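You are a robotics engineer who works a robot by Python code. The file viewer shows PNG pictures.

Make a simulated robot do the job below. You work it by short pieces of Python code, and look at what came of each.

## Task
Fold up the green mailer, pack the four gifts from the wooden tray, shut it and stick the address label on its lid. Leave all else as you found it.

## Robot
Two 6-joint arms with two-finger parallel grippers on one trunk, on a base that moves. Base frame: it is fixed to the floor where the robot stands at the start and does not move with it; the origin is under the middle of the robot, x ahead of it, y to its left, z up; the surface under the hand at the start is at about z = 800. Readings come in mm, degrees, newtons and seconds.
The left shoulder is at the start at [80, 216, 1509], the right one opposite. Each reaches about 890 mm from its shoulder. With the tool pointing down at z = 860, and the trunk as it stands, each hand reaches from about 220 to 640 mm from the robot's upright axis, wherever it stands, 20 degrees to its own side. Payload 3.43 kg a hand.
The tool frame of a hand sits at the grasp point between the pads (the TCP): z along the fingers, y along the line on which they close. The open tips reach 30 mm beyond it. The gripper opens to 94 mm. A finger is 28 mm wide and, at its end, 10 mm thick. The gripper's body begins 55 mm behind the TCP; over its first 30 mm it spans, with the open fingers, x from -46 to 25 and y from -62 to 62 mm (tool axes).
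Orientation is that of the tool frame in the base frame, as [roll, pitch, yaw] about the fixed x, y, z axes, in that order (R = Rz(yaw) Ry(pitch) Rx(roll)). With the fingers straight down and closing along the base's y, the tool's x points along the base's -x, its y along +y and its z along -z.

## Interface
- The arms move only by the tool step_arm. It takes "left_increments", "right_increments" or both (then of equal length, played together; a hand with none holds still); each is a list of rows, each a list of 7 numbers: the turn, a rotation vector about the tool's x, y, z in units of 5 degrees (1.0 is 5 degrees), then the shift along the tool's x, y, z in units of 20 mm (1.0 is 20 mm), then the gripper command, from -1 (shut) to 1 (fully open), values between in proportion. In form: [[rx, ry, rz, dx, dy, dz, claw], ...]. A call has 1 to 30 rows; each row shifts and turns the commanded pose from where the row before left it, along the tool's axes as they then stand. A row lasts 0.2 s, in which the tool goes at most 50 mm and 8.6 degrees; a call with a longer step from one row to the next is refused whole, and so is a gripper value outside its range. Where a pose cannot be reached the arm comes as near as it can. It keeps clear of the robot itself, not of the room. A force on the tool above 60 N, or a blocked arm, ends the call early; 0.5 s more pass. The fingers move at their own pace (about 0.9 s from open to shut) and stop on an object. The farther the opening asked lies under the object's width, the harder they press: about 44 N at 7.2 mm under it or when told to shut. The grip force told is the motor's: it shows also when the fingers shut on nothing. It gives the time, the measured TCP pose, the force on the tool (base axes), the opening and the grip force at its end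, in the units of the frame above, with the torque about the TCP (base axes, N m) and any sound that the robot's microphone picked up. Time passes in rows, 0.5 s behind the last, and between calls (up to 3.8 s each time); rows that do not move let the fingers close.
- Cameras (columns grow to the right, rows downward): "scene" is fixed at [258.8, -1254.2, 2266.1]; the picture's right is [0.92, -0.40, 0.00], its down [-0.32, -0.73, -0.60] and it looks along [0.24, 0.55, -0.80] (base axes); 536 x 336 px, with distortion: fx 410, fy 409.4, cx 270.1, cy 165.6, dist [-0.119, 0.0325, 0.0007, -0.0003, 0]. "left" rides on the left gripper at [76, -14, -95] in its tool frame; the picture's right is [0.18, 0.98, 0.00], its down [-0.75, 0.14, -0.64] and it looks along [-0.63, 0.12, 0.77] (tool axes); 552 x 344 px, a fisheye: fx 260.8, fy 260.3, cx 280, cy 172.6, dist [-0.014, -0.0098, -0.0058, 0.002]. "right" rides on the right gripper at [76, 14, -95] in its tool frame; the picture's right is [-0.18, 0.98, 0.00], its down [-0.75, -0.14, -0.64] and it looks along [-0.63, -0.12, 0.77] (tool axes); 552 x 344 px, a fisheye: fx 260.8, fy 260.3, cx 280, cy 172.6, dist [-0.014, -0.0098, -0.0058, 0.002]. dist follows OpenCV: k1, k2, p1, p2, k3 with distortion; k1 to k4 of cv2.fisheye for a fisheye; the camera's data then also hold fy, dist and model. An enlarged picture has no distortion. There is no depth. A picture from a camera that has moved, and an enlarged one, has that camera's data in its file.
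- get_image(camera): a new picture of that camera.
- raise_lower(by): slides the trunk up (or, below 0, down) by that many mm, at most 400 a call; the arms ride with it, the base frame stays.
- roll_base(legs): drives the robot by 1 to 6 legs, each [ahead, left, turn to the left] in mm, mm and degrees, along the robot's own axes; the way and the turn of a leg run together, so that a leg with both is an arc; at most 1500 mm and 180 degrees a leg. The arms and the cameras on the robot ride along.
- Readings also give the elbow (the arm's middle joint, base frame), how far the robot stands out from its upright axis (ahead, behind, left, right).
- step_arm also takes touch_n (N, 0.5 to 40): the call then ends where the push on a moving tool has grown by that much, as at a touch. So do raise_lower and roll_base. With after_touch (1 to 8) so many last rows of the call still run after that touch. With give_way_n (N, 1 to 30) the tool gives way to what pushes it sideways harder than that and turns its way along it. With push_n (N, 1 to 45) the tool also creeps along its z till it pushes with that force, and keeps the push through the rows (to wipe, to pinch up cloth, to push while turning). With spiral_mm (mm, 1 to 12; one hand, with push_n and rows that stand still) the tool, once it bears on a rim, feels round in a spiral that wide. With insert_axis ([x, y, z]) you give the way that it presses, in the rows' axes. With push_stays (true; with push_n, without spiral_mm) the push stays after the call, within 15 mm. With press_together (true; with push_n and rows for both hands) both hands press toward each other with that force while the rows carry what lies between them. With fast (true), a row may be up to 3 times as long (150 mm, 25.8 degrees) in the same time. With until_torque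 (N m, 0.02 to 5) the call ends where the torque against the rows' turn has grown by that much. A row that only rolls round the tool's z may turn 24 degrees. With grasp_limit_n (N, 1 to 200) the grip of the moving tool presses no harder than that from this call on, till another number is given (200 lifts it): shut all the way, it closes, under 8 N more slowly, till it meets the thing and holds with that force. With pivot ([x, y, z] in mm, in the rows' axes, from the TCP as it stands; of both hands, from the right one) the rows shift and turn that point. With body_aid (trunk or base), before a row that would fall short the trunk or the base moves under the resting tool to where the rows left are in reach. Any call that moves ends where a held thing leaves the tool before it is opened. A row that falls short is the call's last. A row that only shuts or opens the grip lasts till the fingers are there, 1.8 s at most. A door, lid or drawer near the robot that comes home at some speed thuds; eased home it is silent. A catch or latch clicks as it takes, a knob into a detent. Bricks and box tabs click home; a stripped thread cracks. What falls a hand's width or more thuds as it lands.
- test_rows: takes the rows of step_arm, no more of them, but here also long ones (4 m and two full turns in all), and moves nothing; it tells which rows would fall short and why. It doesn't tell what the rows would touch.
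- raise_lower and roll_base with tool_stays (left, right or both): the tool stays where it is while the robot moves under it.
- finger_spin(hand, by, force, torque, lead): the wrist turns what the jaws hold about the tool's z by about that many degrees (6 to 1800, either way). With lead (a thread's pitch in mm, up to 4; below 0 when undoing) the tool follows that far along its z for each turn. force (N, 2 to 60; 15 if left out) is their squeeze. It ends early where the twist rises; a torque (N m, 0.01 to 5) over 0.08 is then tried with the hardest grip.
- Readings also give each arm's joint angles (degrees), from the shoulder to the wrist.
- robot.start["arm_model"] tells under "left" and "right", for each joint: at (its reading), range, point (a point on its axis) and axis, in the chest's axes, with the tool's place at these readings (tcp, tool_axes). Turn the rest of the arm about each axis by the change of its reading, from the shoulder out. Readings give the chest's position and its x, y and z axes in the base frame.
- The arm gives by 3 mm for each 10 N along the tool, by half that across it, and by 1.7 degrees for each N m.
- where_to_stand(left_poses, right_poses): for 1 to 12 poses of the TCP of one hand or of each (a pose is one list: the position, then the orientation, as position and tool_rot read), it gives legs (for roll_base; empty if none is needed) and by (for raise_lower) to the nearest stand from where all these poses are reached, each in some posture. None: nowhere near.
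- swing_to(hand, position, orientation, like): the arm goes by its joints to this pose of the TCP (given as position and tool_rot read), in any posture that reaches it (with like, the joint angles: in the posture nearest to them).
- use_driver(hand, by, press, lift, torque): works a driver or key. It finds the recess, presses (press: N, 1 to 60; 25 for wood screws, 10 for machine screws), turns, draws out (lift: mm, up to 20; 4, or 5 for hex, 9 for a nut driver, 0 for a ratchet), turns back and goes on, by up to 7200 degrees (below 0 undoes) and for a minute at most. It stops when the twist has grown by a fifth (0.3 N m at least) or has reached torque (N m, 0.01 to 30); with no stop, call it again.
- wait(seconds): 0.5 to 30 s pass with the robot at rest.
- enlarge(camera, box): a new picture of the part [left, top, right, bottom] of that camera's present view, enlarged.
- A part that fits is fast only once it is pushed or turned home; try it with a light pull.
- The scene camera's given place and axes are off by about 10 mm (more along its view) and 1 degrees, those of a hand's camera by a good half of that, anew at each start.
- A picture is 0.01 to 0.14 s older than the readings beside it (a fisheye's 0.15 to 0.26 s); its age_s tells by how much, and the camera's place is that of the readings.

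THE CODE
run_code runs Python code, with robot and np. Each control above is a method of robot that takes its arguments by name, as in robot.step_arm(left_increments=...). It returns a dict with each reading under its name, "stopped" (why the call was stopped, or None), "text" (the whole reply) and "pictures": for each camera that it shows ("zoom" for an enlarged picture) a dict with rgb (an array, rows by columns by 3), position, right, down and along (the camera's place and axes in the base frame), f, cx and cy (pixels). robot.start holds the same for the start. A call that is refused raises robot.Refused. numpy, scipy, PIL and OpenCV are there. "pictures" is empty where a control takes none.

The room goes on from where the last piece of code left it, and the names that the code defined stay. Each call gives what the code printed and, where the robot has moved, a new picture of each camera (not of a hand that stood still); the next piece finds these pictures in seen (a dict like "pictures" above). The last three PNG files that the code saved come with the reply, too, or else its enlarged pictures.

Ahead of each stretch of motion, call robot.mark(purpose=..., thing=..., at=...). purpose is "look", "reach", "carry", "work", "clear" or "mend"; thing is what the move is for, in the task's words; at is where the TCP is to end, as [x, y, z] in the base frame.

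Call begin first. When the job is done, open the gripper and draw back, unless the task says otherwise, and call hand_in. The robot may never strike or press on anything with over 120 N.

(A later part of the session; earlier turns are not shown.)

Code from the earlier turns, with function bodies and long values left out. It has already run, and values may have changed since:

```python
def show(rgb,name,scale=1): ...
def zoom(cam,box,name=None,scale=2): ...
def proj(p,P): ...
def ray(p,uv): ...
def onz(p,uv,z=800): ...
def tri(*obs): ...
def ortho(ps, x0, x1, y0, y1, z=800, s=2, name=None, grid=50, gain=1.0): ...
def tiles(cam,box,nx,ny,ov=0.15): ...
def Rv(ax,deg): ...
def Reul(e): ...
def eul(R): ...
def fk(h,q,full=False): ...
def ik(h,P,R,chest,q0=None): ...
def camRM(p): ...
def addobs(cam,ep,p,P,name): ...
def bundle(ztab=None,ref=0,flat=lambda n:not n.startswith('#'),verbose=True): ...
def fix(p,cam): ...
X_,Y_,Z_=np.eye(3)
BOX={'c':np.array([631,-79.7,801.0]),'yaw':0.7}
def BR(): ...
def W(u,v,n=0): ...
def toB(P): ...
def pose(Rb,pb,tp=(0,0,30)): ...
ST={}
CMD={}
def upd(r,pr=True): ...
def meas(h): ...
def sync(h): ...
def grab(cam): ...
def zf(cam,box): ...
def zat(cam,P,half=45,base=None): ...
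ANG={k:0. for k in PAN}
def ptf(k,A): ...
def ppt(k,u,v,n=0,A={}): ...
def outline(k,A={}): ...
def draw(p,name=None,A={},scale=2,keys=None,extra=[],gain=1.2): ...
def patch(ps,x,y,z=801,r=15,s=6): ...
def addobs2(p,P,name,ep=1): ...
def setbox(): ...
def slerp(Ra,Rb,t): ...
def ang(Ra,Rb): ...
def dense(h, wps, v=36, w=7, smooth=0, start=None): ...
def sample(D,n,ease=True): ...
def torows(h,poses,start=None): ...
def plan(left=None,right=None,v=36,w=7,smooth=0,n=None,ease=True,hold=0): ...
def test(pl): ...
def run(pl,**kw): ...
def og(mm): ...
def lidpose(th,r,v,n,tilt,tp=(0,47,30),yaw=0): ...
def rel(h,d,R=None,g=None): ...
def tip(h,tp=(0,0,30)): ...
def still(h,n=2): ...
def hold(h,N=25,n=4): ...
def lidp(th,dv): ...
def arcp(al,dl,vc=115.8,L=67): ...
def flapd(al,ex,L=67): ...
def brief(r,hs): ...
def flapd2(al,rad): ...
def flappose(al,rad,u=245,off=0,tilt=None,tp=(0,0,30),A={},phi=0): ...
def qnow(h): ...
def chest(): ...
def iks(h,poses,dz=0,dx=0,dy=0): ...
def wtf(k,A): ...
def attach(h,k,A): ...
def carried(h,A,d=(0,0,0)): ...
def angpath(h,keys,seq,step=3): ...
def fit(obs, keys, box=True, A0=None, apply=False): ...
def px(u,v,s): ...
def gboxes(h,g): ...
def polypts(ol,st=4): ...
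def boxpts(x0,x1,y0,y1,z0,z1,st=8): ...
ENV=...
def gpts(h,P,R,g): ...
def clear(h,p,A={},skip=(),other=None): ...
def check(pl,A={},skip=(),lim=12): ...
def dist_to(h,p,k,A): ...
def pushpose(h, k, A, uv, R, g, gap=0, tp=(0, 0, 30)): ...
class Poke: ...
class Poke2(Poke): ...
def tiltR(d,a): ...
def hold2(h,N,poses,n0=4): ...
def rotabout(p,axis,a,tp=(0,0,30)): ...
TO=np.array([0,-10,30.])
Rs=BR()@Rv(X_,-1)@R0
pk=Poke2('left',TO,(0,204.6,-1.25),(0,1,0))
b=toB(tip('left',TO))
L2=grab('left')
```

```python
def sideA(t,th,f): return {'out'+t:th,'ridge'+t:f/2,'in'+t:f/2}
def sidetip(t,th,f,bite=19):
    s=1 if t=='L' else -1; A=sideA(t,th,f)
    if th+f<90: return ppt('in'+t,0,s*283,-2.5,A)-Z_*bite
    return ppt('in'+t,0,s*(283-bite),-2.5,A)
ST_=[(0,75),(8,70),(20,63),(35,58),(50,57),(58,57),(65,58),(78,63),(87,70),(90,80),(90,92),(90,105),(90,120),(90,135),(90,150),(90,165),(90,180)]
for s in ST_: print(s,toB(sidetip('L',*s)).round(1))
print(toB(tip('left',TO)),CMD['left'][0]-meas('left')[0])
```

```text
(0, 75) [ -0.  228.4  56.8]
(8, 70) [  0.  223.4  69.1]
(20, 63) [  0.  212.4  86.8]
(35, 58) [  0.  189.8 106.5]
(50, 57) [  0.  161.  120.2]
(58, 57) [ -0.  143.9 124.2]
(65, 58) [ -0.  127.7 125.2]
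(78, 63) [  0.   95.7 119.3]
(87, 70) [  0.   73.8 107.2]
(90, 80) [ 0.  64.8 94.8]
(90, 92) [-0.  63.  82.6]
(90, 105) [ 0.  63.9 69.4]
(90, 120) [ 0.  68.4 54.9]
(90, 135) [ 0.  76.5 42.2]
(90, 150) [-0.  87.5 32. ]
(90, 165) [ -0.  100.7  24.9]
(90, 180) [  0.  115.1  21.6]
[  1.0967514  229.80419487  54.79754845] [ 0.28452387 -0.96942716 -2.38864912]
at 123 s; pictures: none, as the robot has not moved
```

```python
OFF=np.array([1.0,-0.8,-2.2])
def sp(t,th,f,o=0,bite=19,d=(0,0,0)):
    s=1 if t=='L' else -1; tp=np.array([0,-s*(o/2+10),30.]); return (sidetip(t,th,f,bite)+OFF+BR()@np.asarray(d,float)-Rs@tp,Rs,og(o))
ps=[sp('L',*s) for s in ST_[1:5]]
pl=plan(left=ps,v=13); check(pl,skip=('outL','inL','ridgeL'))
r=run(pl)
L2=grab('left'); draw(L2,'a.png',scale=2.5,A=sideA('L',50,57),keys=['outL','ridgeL','inL'])
zB=zf('scene',[225,80,305,170]); draw(zB,'b.png',scale=3,A=sideA('L',50,57),keys=['outL','ridgeL','inL']);
```

```text
left 10 rows; near: {}
t 125.0 stopped: None []
   left P [689.   55.9 950.1] c-m [1.8 0.1 0.2] 0.2 F [-0.4, 0.4, -0.9] T [0.06, -0.02, 0.0] open 0.1 0.1 q [-13, 0, 0, 100, 1, -100, 3]
   right P [ 585.8 -166.   834.2] c-m [-1.5 -1.8 -7. ] 0.3 F [0.2, -4.3, 19.8] T [-0.08, 0.24, -0.04] open 93.9 0.0 q [-29, -12, 0, 90, -2, -75, 40]
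at 125 s; pictures: scene, left, a.png, b.png
```

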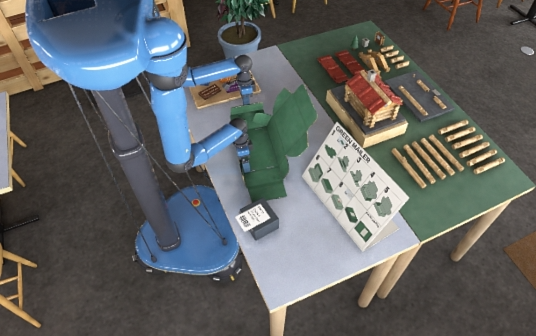

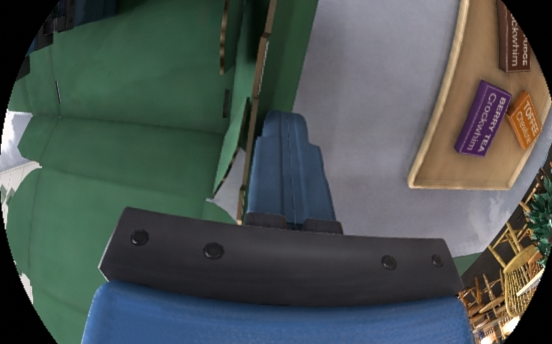

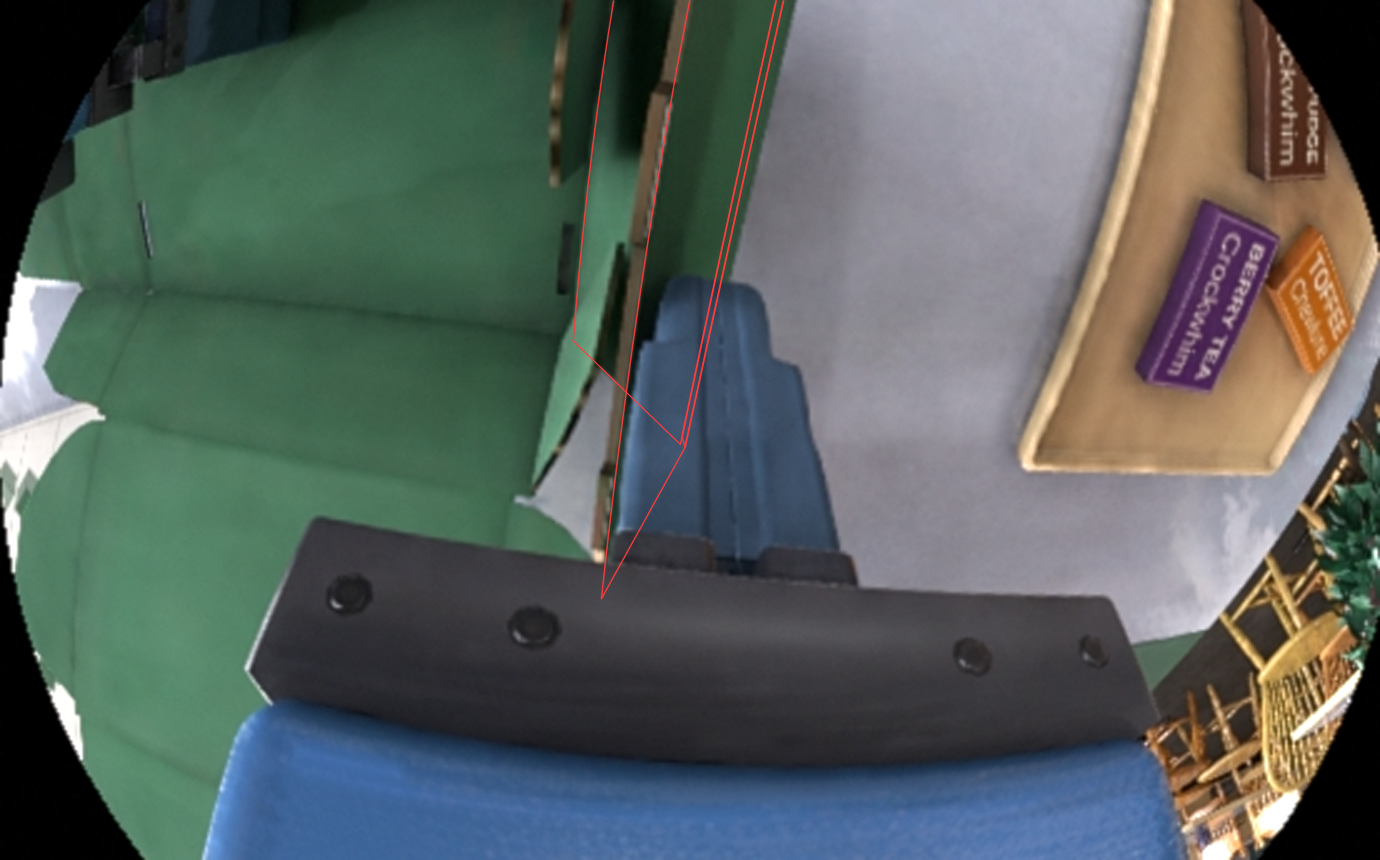

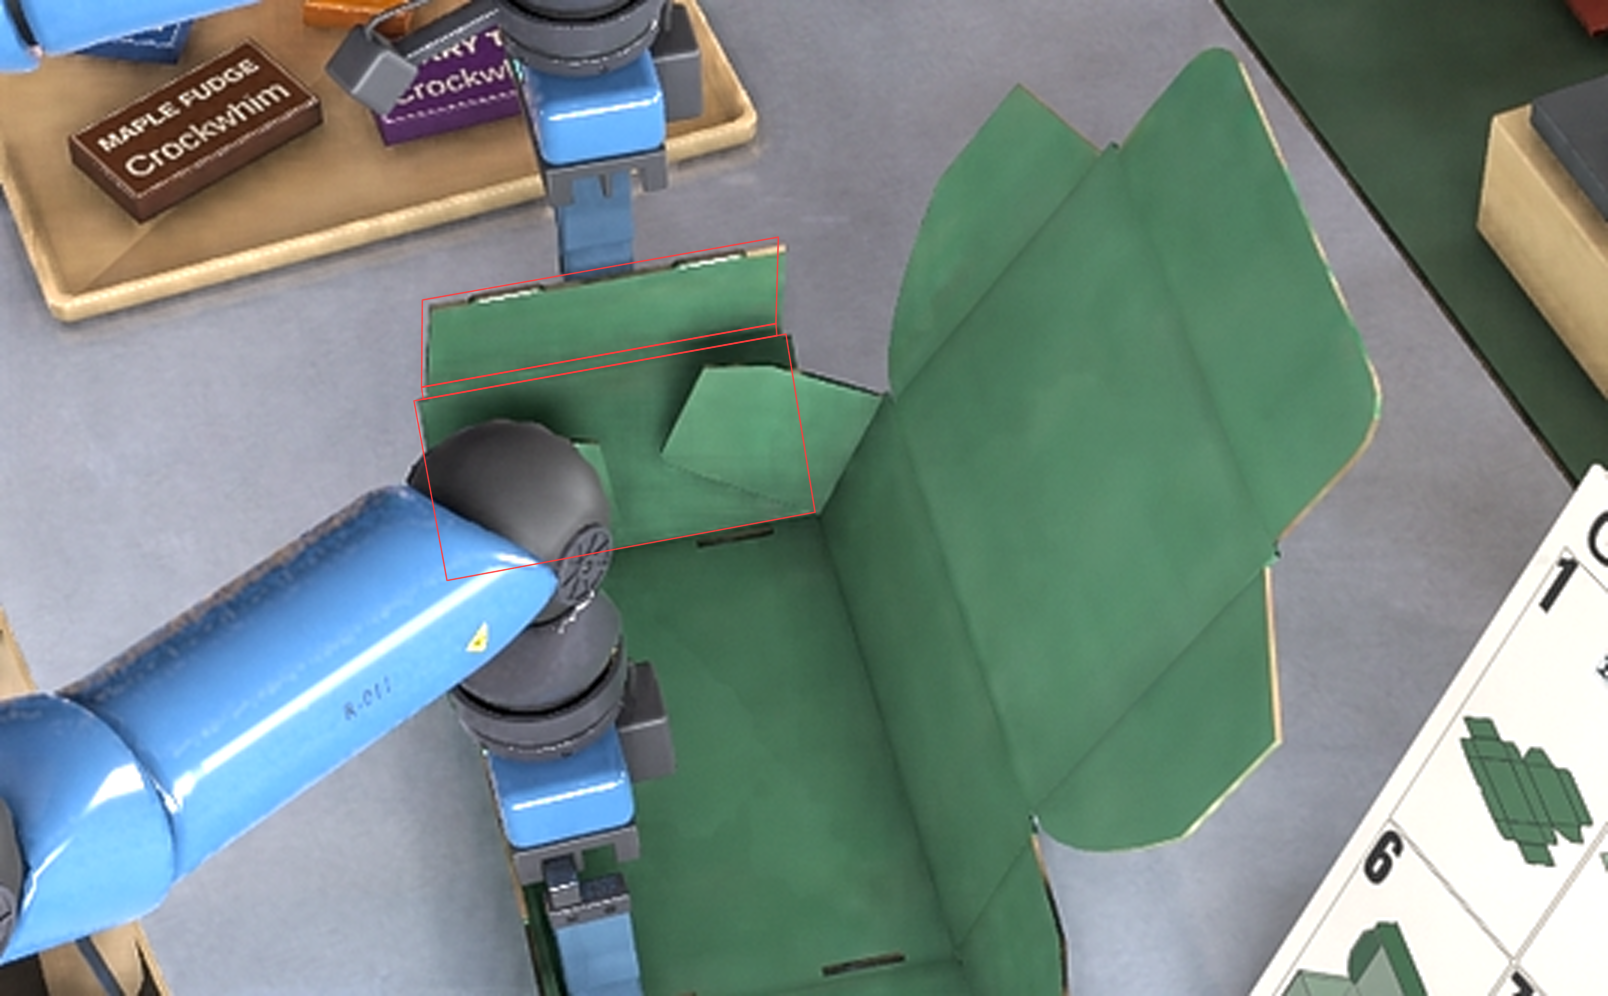

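```python
OFF=np.array([1.5,0,-0.5])
P,R=CMD['left']; p=sp('L',67,58,76); print(p[0]-P)
r=run({'left':[(P+[0,0,1.5],R,og(76)),(P+[0,0,3],R,og(76)),(P+(p[0]-P)*.7,R,og(76)),p,p]})
ps=[sp('L',a,b,76) for a,b in [(73,60),(80,64),(87,71)]]
if not r['stopped'] and np.linalg.norm(ST['left_force'])<8: r=run(plan(left=ps,v=11))
L2=grab('left'); draw(L2,'a.png',scale=2.5,A=sideA('L',87,71),keys=['outL','ridgeL','inL'])
zB=zf('scene',[225,80,305,170]); draw(zB,'b.png',scale=3,A=sideA('L',87,71),keys=['outL','ridgeL','inL']);
```

```text
[0.55915011 1.13682636 6.13607594]
t 126.2 stopped: None []
   left P [689.4  56.5 957.6] c-m [ 2.   0.7 -1.2] 0.4 F [-0.6, 0.8, 0.0] T [0.09, 0.05, -0.04] open 75.6 0.0 q [-13, 0, 0, 101, 1, -101, 3]
   right P [ 585.8 -166.   834.2] c-m [-1.5 -1.8 -7. ] 0.3 F [0.2, -3.8, 19.0] T [-0.09, 0.23, -0.07] open 93.9 0.0 q [-29, -12, 0, 90, -2, -75, 40]
t 127.9 stopped: None []
   left P [679.8   6.7 941. ] c-m [ 3.   1.2 -3.5] 0.3 F [-0.3, 0.3, 3.3] T [-0.14, 0.05, 0.03] open 75.7 0.1 q [-21, 0, 0, 97, 1, -97, 11]
   right P [ 585.8 -165.9  834.2] c-m [-1.5 -1.9 -7. ] 0.2 F [0.6, -4.0, 21.8] T [-0.1, 0.25, -0.06] open 93.9 0.0 q [-29, -12, 0, 90, -2, -75, 40]
at 128 s; pictures: scene, left, a.png, b.png
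```

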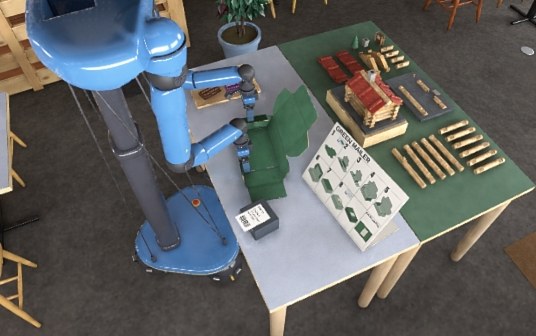

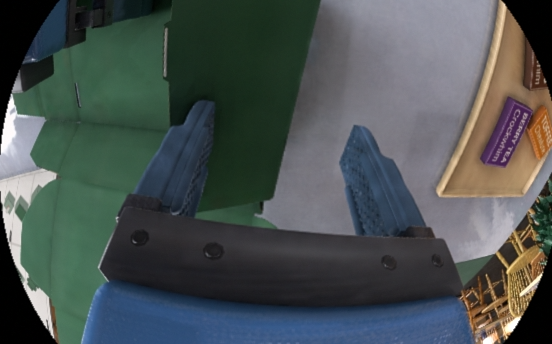

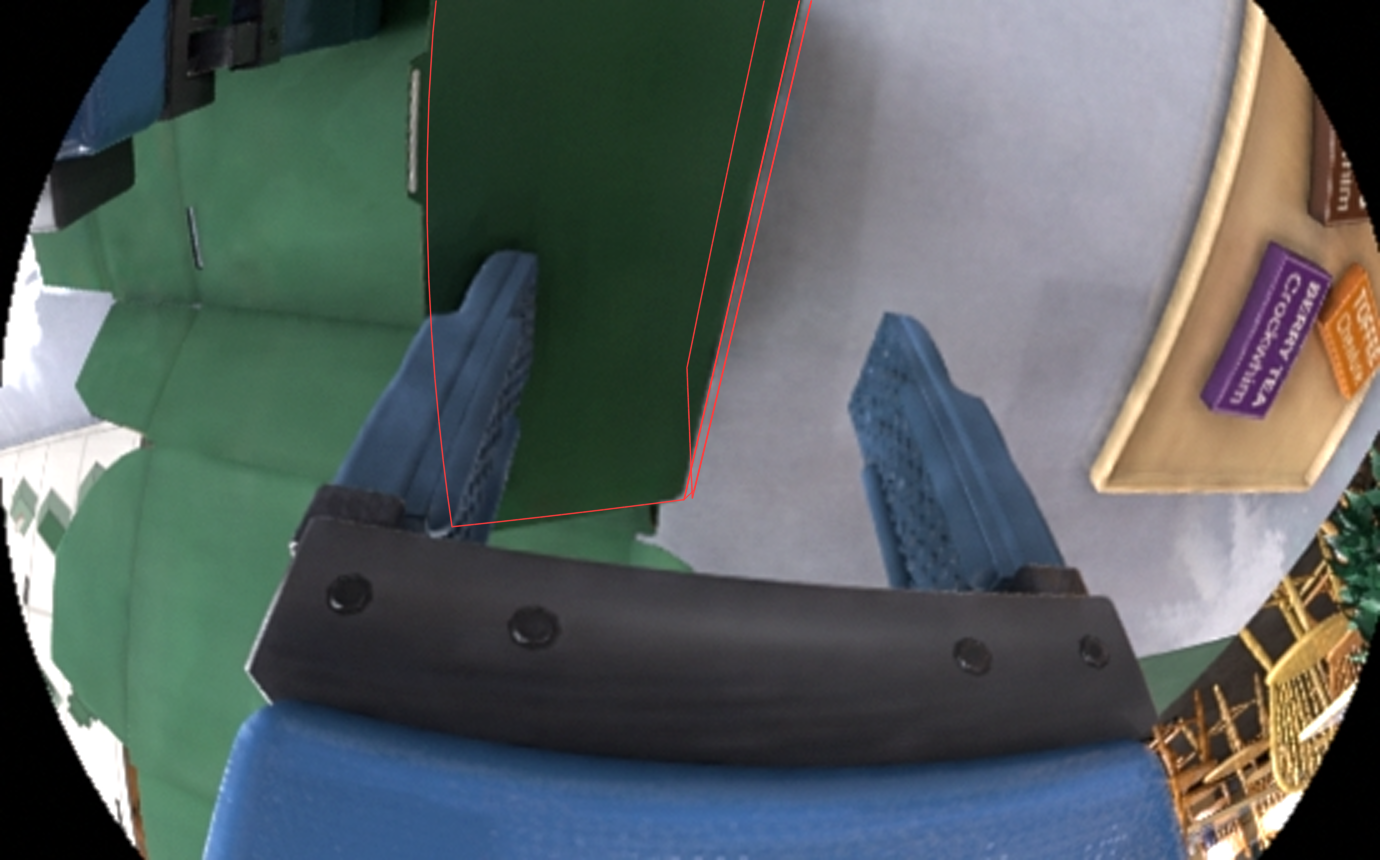

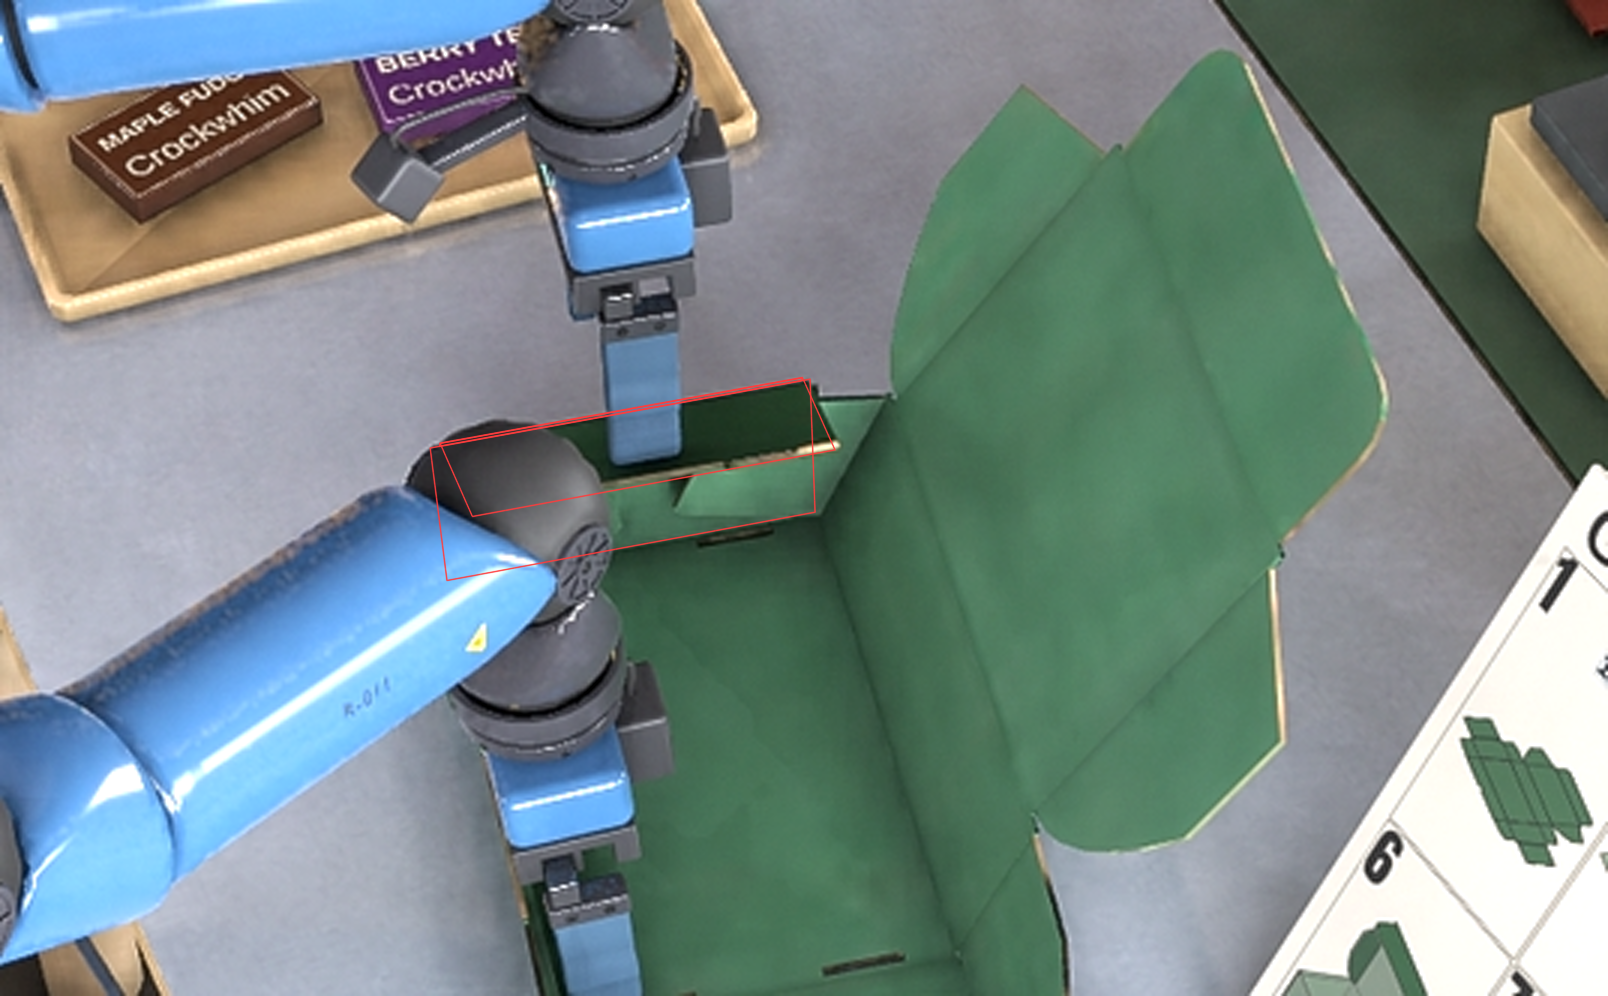

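```python
OFF=np.array([2.5,1.0,-3.0])
ps=[sp('L',a,b,76) for a,b in [(90,80),(90,92),(90,100)]]
r=run(plan(left=ps,v=10))
L2=grab('left'); draw(L2,'a.png',scale=2.5,A=sideA('L',90,100),keys=['outL','ridgeL','inL'])
zB=zf('scene',[235,100,295,150]); draw(zB,'b.png',scale=2.5,A=sideA('L',90,100),keys=['back'],gain=1.6);
```

```text
t 129.6 stopped: None []
   left P [678.4  -8.4 920.8] c-m [  3.6   7.4 -17.7] 4.1 F [-9.9, -10.5, 37.0] T [-1.99, 0.6, -0.22] open 77.3 7.4 q [-21, 1, 0, 92, 5, -93, 11]
   right P [ 585.5 -165.9  834.3] c-m [-1.2 -1.9 -7.1] 0.3 F [4.9, -1.7, 20.5] T [-0.21, 0.12, -0.06] open 93.9 0.0 q [-30, -12, 0, 90, -3, -75, 40]
at 131 s; pictures: scene, left, a.png, b.png
```

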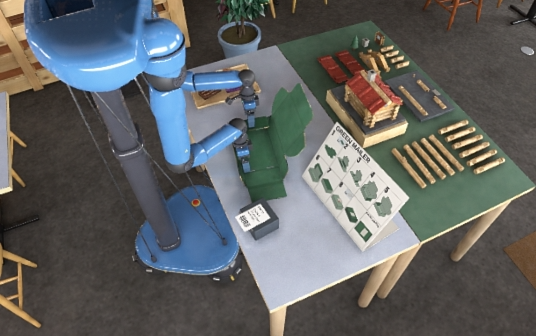

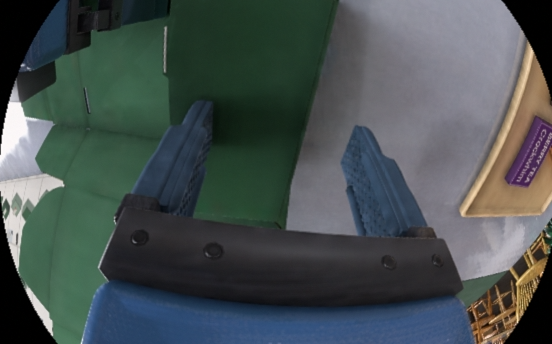

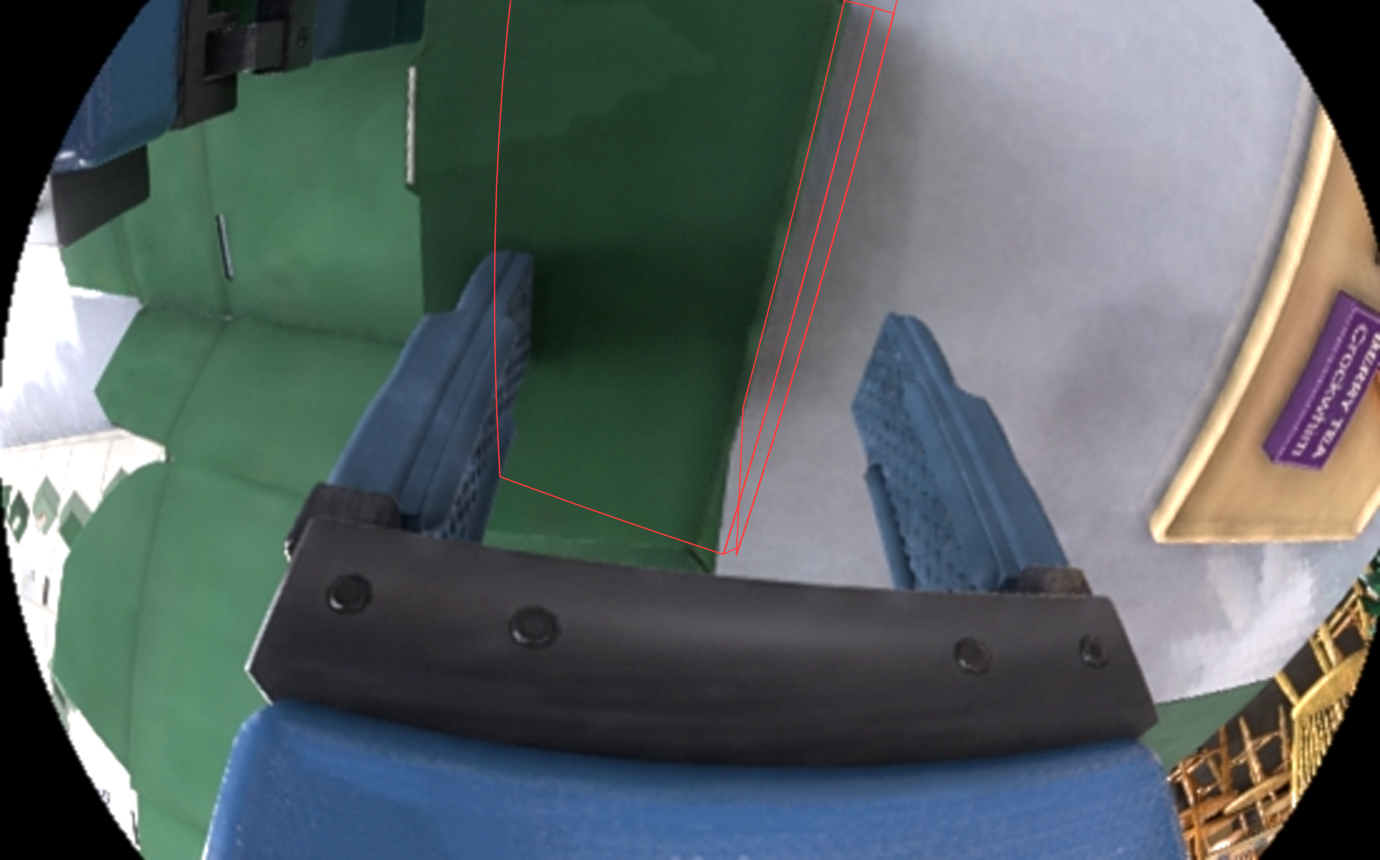

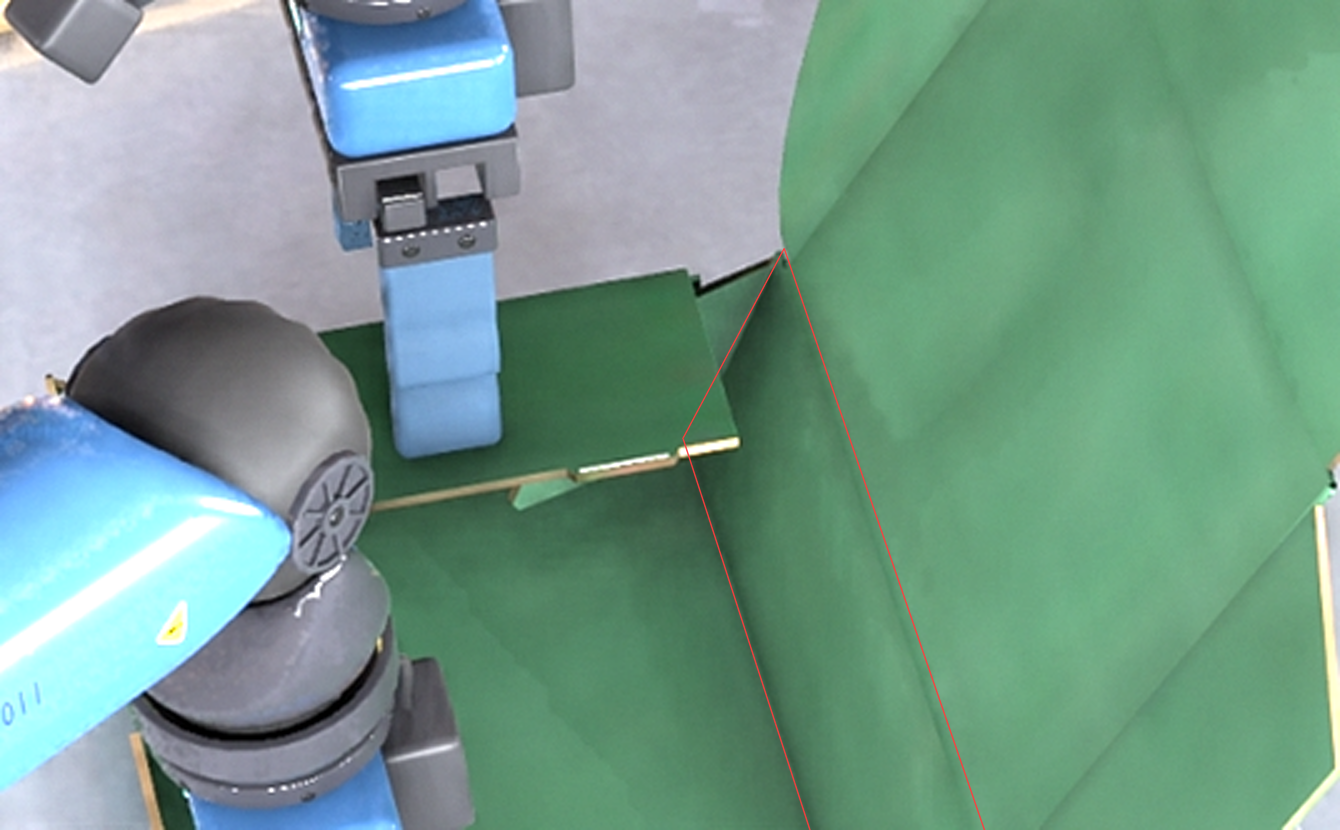

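```python
p=sp('L',88,69,76)
robot.mark(purpose='mend',thing='green mailer left side wall',at=p[0].tolist())
r=run(plan(left=[sp('L',90,82,76),p],v=12))
L2=grab('left'); draw(L2,'a.png',scale=2.5,A=sideA('L',90,68),keys=['outL','ridgeL','inL'])
zB=zf('scene',[225,80,335,200]); draw(zB,'b.png',scale=3,A=sideA('L',90,68));
```

```text
t 133.6 stopped: None []
   left P [682.1   7.5 936.9] c-m [ 1.5  0.5 -1. ] 0.3 F [-0.1, -0.4, 1.7] T [-0.06, -0.03, 0.05] open 75.4 0.0 q [-21, 1, 0, 96, 1, -97, 11]
   right P [ 585.9 -165.8  834.2] c-m [-1.6 -2.  -7. ] 0.3 F [0.0, -2.5, 19.7] T [-0.09, 0.24, -0.12] open 93.9 0.2 q [-29, -12, 0, 90, -2, -75, 40]
at 134 s; pictures: scene, left, a.png, b.png
```

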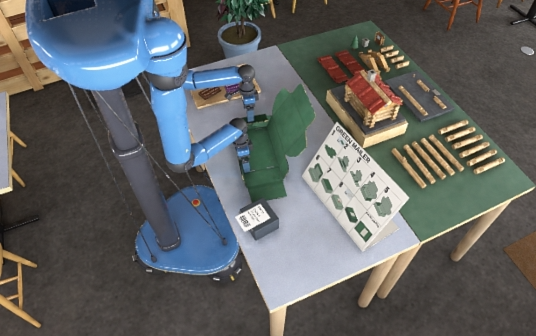

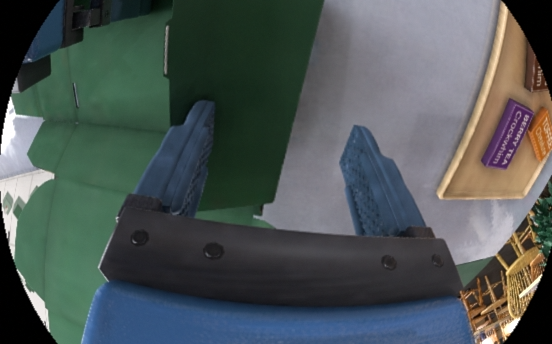

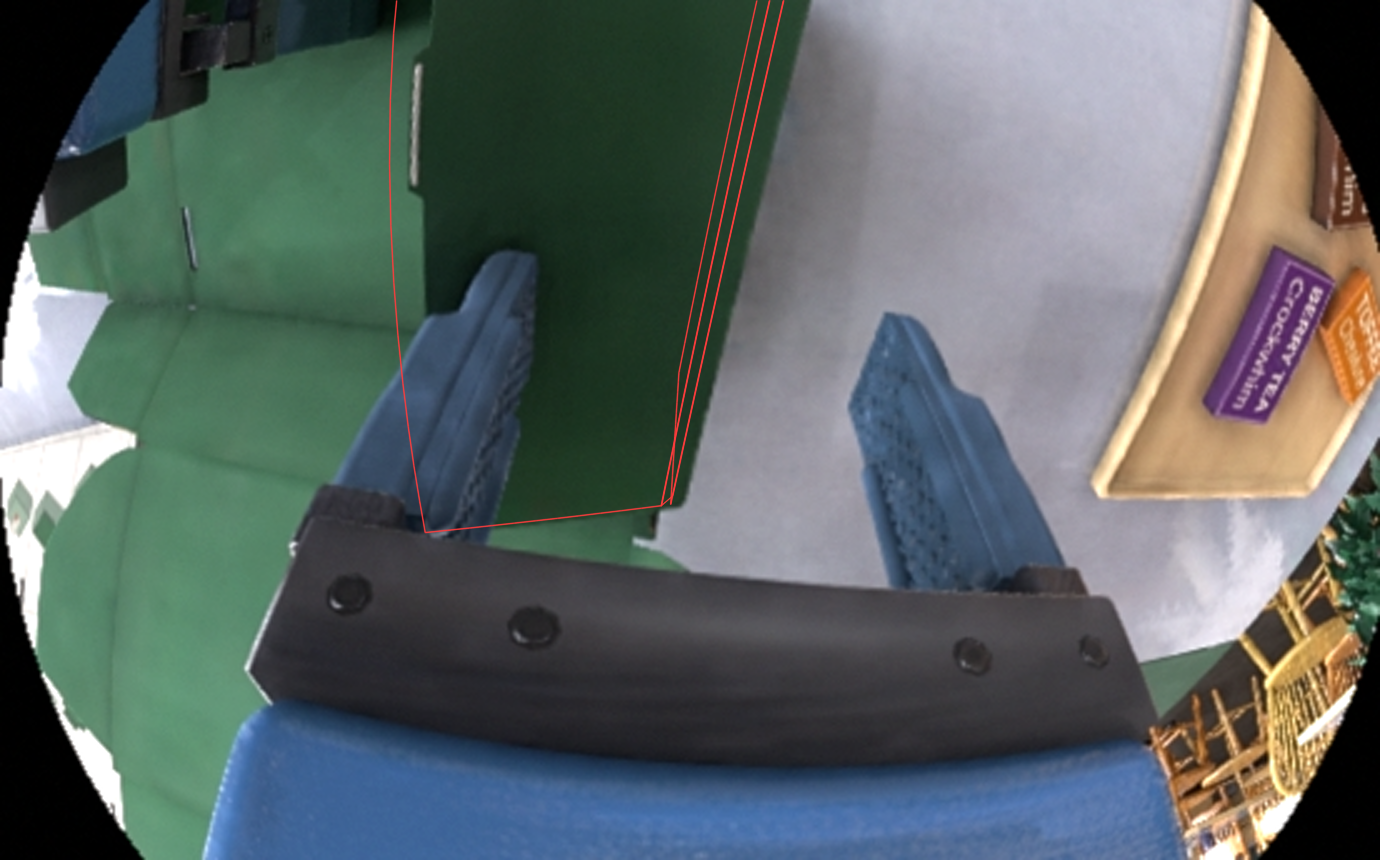

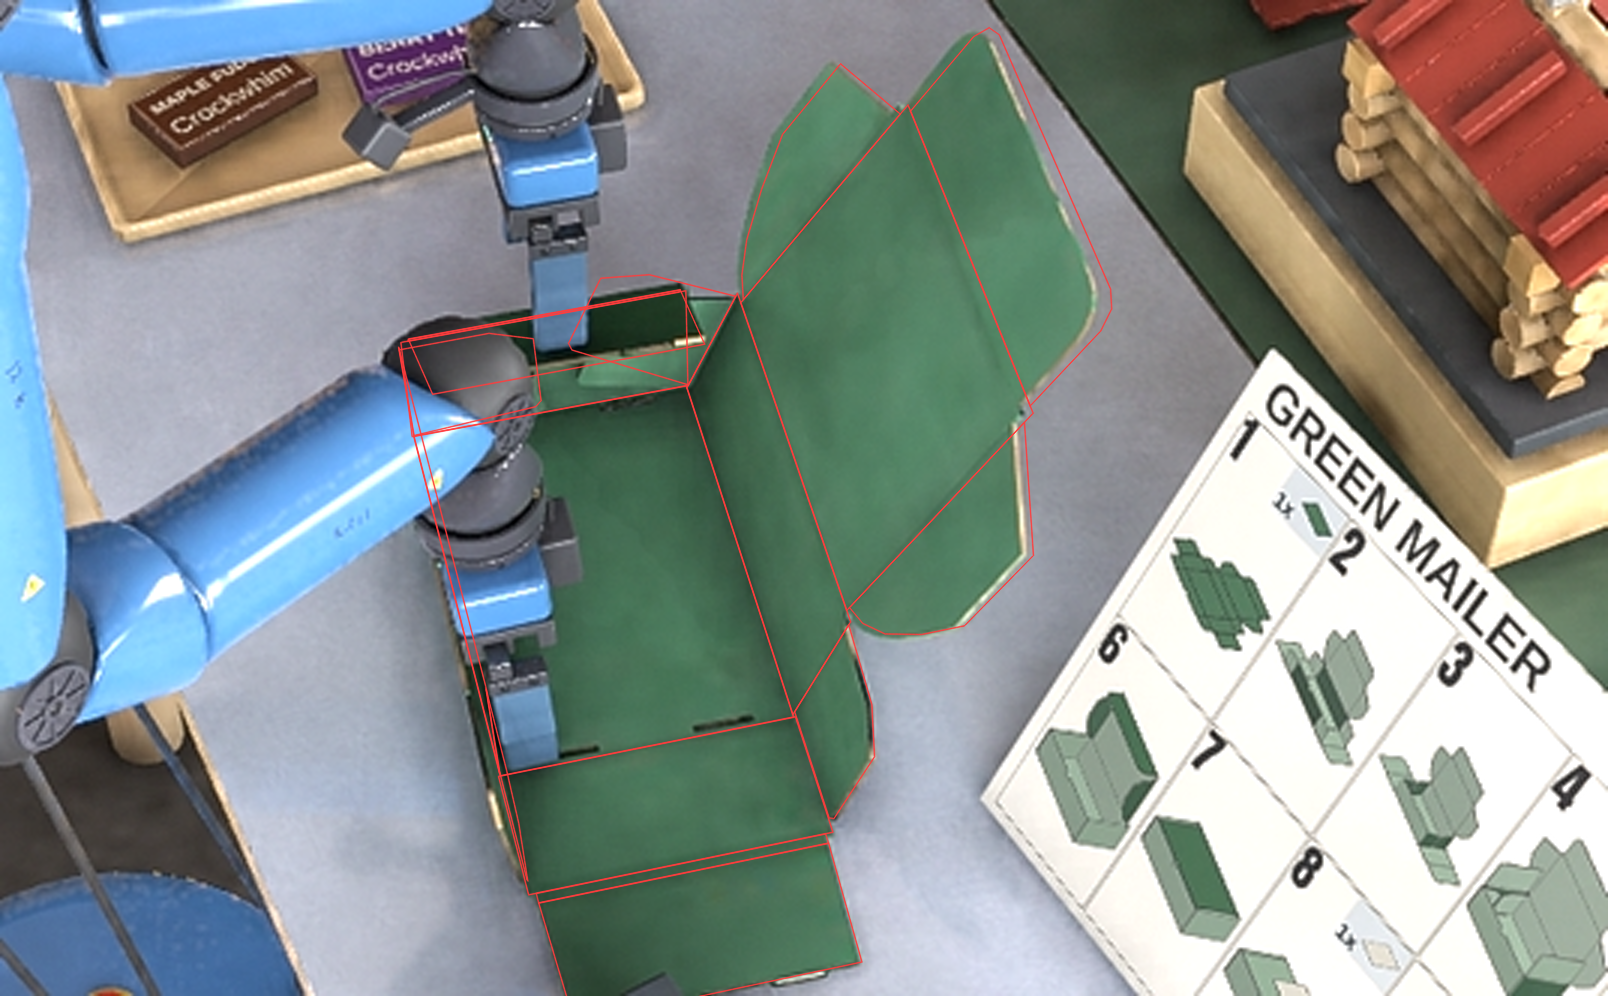

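```python
R2=grab('right'); draw(R2,'a.png',scale=2.5,A=sideA('L',88,70),keys=['front','earFR','earFL','outR'])
zC=zf('scene',[225,140,300,200]); draw(zC,'b.png',scale=2.5,keys=[],gain=1.4)
zD=zf('scene',[290,115,415,255]); draw(zD,'c.png',scale=2.5,keys=[],gain=1,extra=[ENV['sheet'][[0,29,-1,-30]]]);
```

```text
at 134 s; pictures: a.png, b.png, c.png
```

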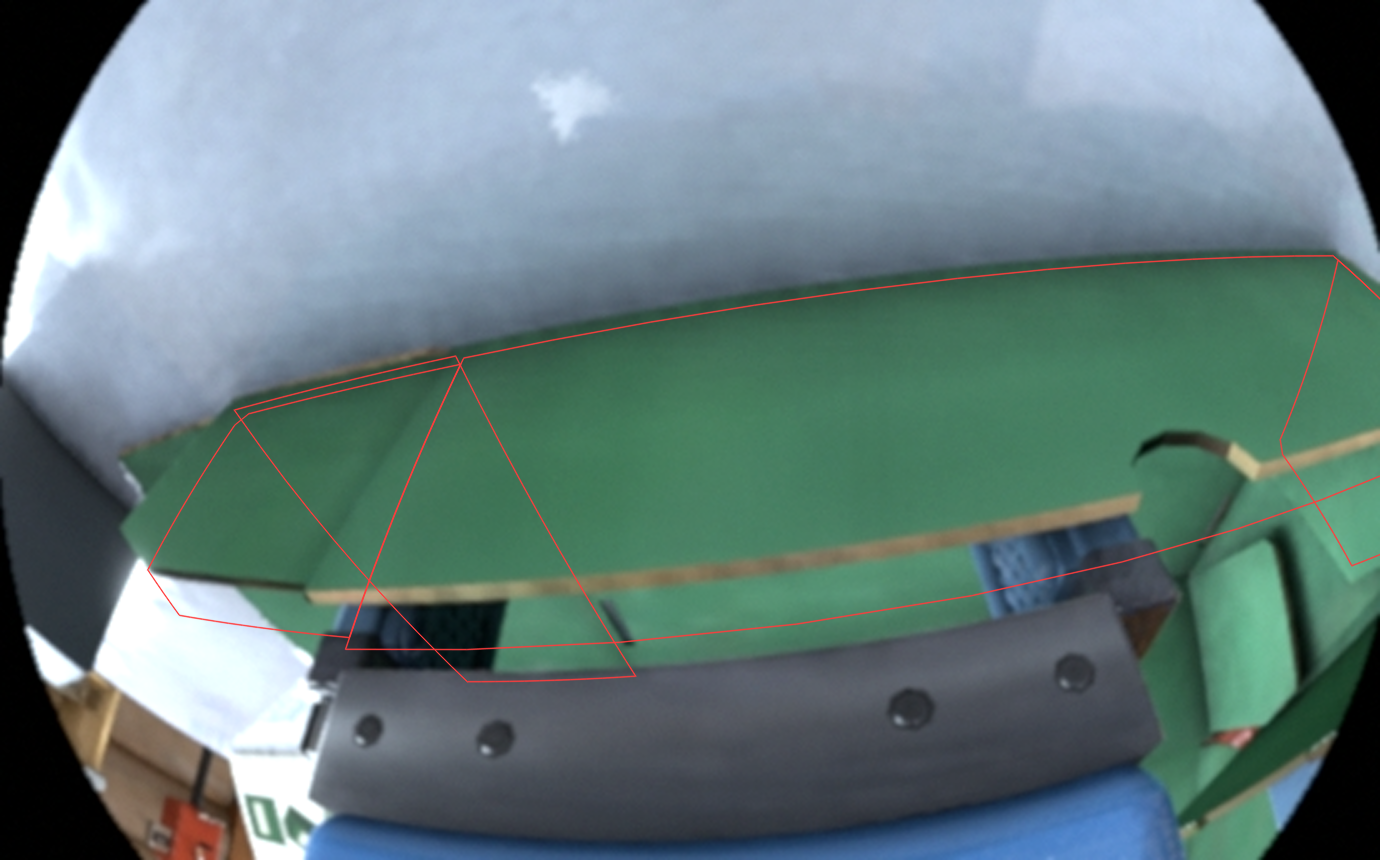

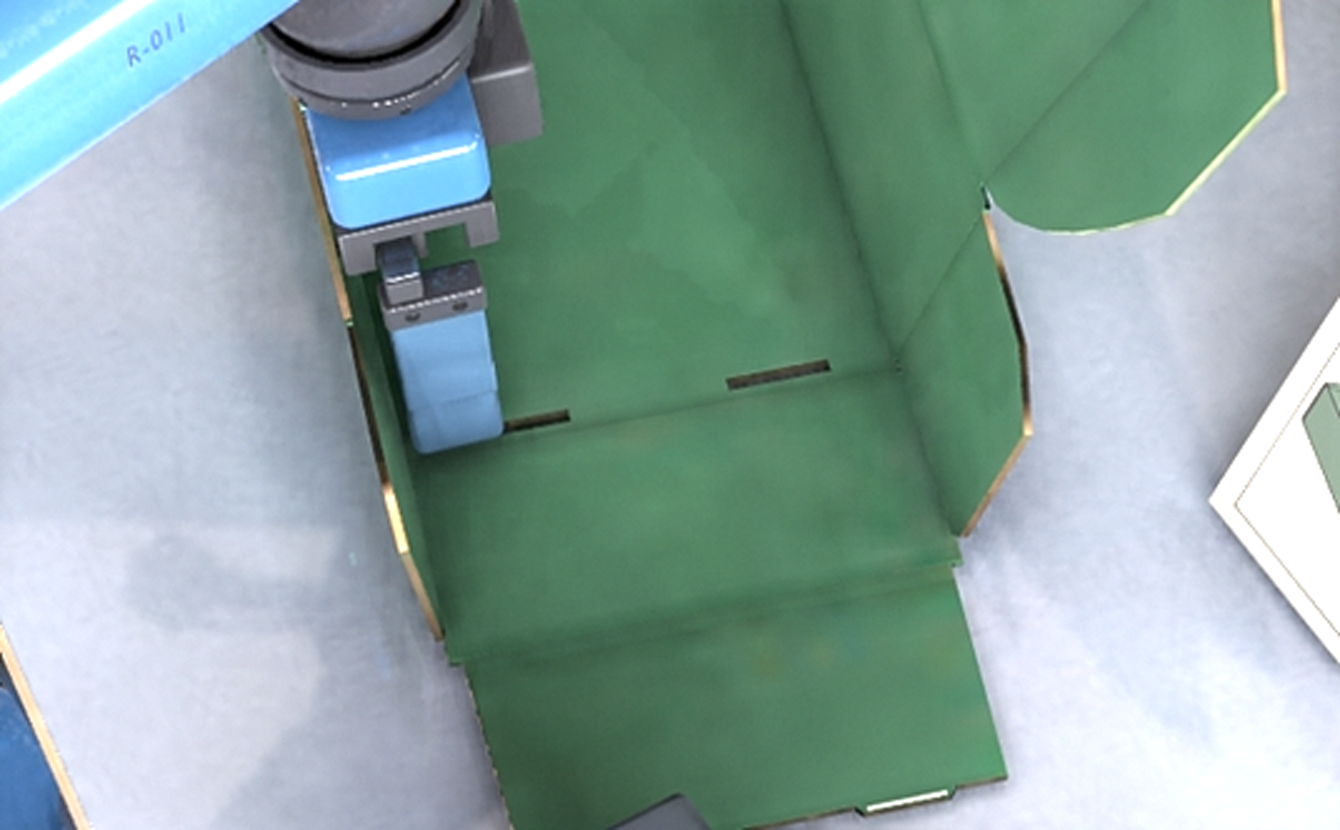

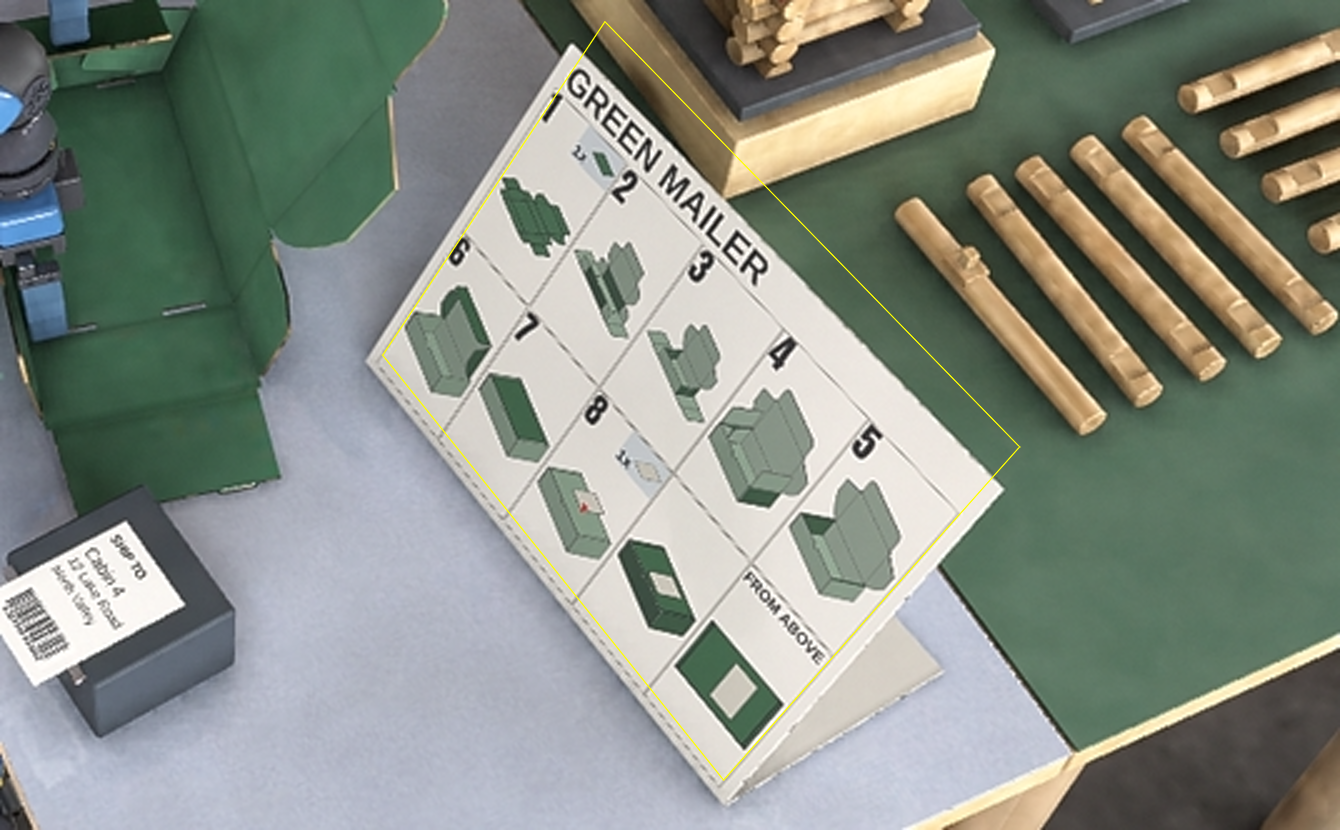

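```python
bl=onz(zD,px(365,361,2.5)); br=onz(zD,px(726,803,2.5)); bb=onz(zD,px(942,671,2.5)); o,d=ray(zD,px(1003,490,2.5))
e=(br-bl)/np.linalg.norm(br-bl); tr=o+d*((br-o)@e)/(d@e); print(bl.round(),br.round(),bb.round(),tr.round())
ENV['sheet']=np.array([bl+a*(br-bl)+b*(tr-br) for a in np.linspace(0,1,45) for b in np.linspace(0,1,30)])
# dispenser
d1=onz(zD,px(101,736,2.5)); d2=onz(zD,px(234,663,2.5)); o,d=ray(zD,px(234,610,2.5)); t=((d2-o)[:2]@d[:2])/(d[:2]@d[:2]); ht=(o+d*t)[2]
d3=onz(zD,px(139,488,2.5),ht); d4=onz(zD,px(7,551,2.5),ht); print(d1.round(),d2.round(),ht,d3.round(),d4.round())
obs=[(zC,px(778,374,2.5),'floor',(42.3,-118.7,0)),(zC,px(1005,777,2.5),'inR',(74.5,-283,0)),(zC,px(1025,433,2.5),'earBR',(138,-197.3,0)),(zC,px(1280,91,2.5),'dustR',(282.5,-182,0)),(zC,px(352,320,2.5),'front',(-156.3,-122,0)),(zC,px(409,550,2.5),'earFR',(-138,-197.3,0)),(zC,px(458,661,2.5),'outR',(-81,-201.5,0)),
(R2,px(311,603,2.5),'front',(-156.3,-122,0)),(R2,px(120,458,2.5),'inR',(-74.5,-283,0)),(L2,px(146,452,2.5),'back',(156.3,-122,0))]
A1=fit(obs[:-1],['back','lid','front','earFR','earBR'])
```

```text
[ 786. -335.  800.] [ 843. -750.  800.] [1028. -726.  800.] [ 994. -729. 1053.]
[ 488. -539.  800.] [ 592. -526.  800.] 872.1569838632365 [ 571. -413.  872.] [ 471. -423.  872.]
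box [ 661.9 -113.1  802.5] -10.3 angles {'back': 68.3, 'lid': -11.6, 'front': 80.3, 'earFR': -0.4, 'earBR': 0.8} res [0.7 1.5 0.2 0.  1.  0.4 1.8 1.2 0.8]
at 134 s; pictures: none, as the robot has not moved
```

```python
BOX['c']=np.array([661.2,-112.7,802.5]); BOX['yaw']=-10.2; ANG.update(back=68,lid=-11.8,front=80.3,earFR=0,earBR=0,earBL=100,earFL=91); ANG.update(sideA('L',88,70))
e1=(d2-d1); e2=(d4-d1)*[1,1,0]
ENV['disp']=np.array([d1+a*e1+b*e2+[0,0,c*75] for a in np.linspace(0,1,14) for b in np.linspace(0,1,14) for c in np.linspace(0,1,9)]+[d1+a*e1+b*e2+[0,0,77] for a in np.linspace(-.35,0,6) for b in np.linspace(.15,.85,9)])
def earpinch(th,phi,h=28,v=-158,back=0,beta=0):
    A={'back':th,'earBR':beta}; Rw,tw=wtf('earBR',A)
    # flat frame: x = up the wall, y = along the ear (outward is -y), z = inner normal
    zt=np.array([-np.cos(np.radians(phi)),np.sin(np.radians(phi)),0]); xt=np.array([-np.sin(np.radians(phi)),-np.cos(np.radians(phi)),0]); Rt=np.c_[xt,np.cross(zt,xt),zt]
    R=Rw@Rt; T=Rw@[80+h,v,-1.3]+tw-back*R[:,2]; return (T-R@[0,0,30],R)
for phi in (35,40,45):
  for th in (68,76):
    ps=[earpinch(th,phi,back=62),earpinch(th,phi),earpinch(89,phi)]
    print(phi,th,iks('right',ps),clear('right',ps[1]+(og(30),),skip=('earBR',))[:3],clear('right',ps[2]+(og(6),),A={'back':89},skip=('earBR',))[:2])
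```

```text
35 68 [([22, 24, 48, 30, -99, -97], 0.0), ([18, 25, 37, 32, -89, -99], 0.0), ([20, 6, 68, 35, -83, -106], 0.0)] [(-1.9, 'dustR', 'cam2'), (11.1, 'table', ''), (23.3, 'outR', 'tip')] [(-1.9, 'dustR', 'cam2'), (20.0, 'outR', 'tip')]
35 76 [([23, 16, 63, 31, -99, -99], 0.0), ([19, 16, 53, 33, -89, -101], 0.0), ([20, 6, 68, 35, -83, -106], 0.0)] [(11.4, 'dustR', 'cam2'), (15.5, 'table', ''), (22.5, 'outR', 'tip')] [(-1.9, 'dustR', 'cam2'), (20.0, 'outR', 'tip')]
40 68 [([25, 26, 42, 34, -98, -101], 0.0), ([20, 27, 30, 36, -87, -104], 0.0), ([22, 8, 63, 39, -84, -111], 0.0)] [(6.3, 'dustR', 'cam2'), (10.2, 'table', ''), (22.4, 'outR', 'tip')] [(6.3, 'dustR', 'cam2'), (19.0, 'outR', 'tip')]
40 76 [([26, 17, 58, 35, -99, -102], 0.0), ([21, 18, 48, 37, -88, -104], 0.0), ([22, 8, 63, 39, -84, -111], 0.0)] [(13.7, 'dustR', 'cam2'), (14.6, 'table', ''), (21.5, 'outR', 'tip')] [(6.3, 'dustR', 'cam2'), (19.0, 'outR', 'tip')]
45 68 [([27, 29, 34, 37, -96, -105], 0.0), ([22, 35, 12, 40, -82, -112], 0.1), ([25, 10, 58, 43, -85, -115], 0.0)] [(9.4, 'table', ''), (14.8, 'dustR', 'cam2'), (21.6, 'outR', 'tip')] [(14.8, 'dustR', 'cam2'), (18.1, 'outR', 'tip')]
45 76 [([28, 19, 52, 39, -98, -106], 0.0), ([23, 20, 42, 41, -88, -108], 0.0), ([25, 10, 58, 43, -85, -115], 0.0)] [(13.7, 'table', ''), (19.2, 'dustR', 'cam2'), (20.7, 'outR', 'tip')] [(14.8, 'dustR', 'cam2'), (18.1, 'outR', 'tip')]
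at 134 s; pictures: none, as the robot has not moved
```

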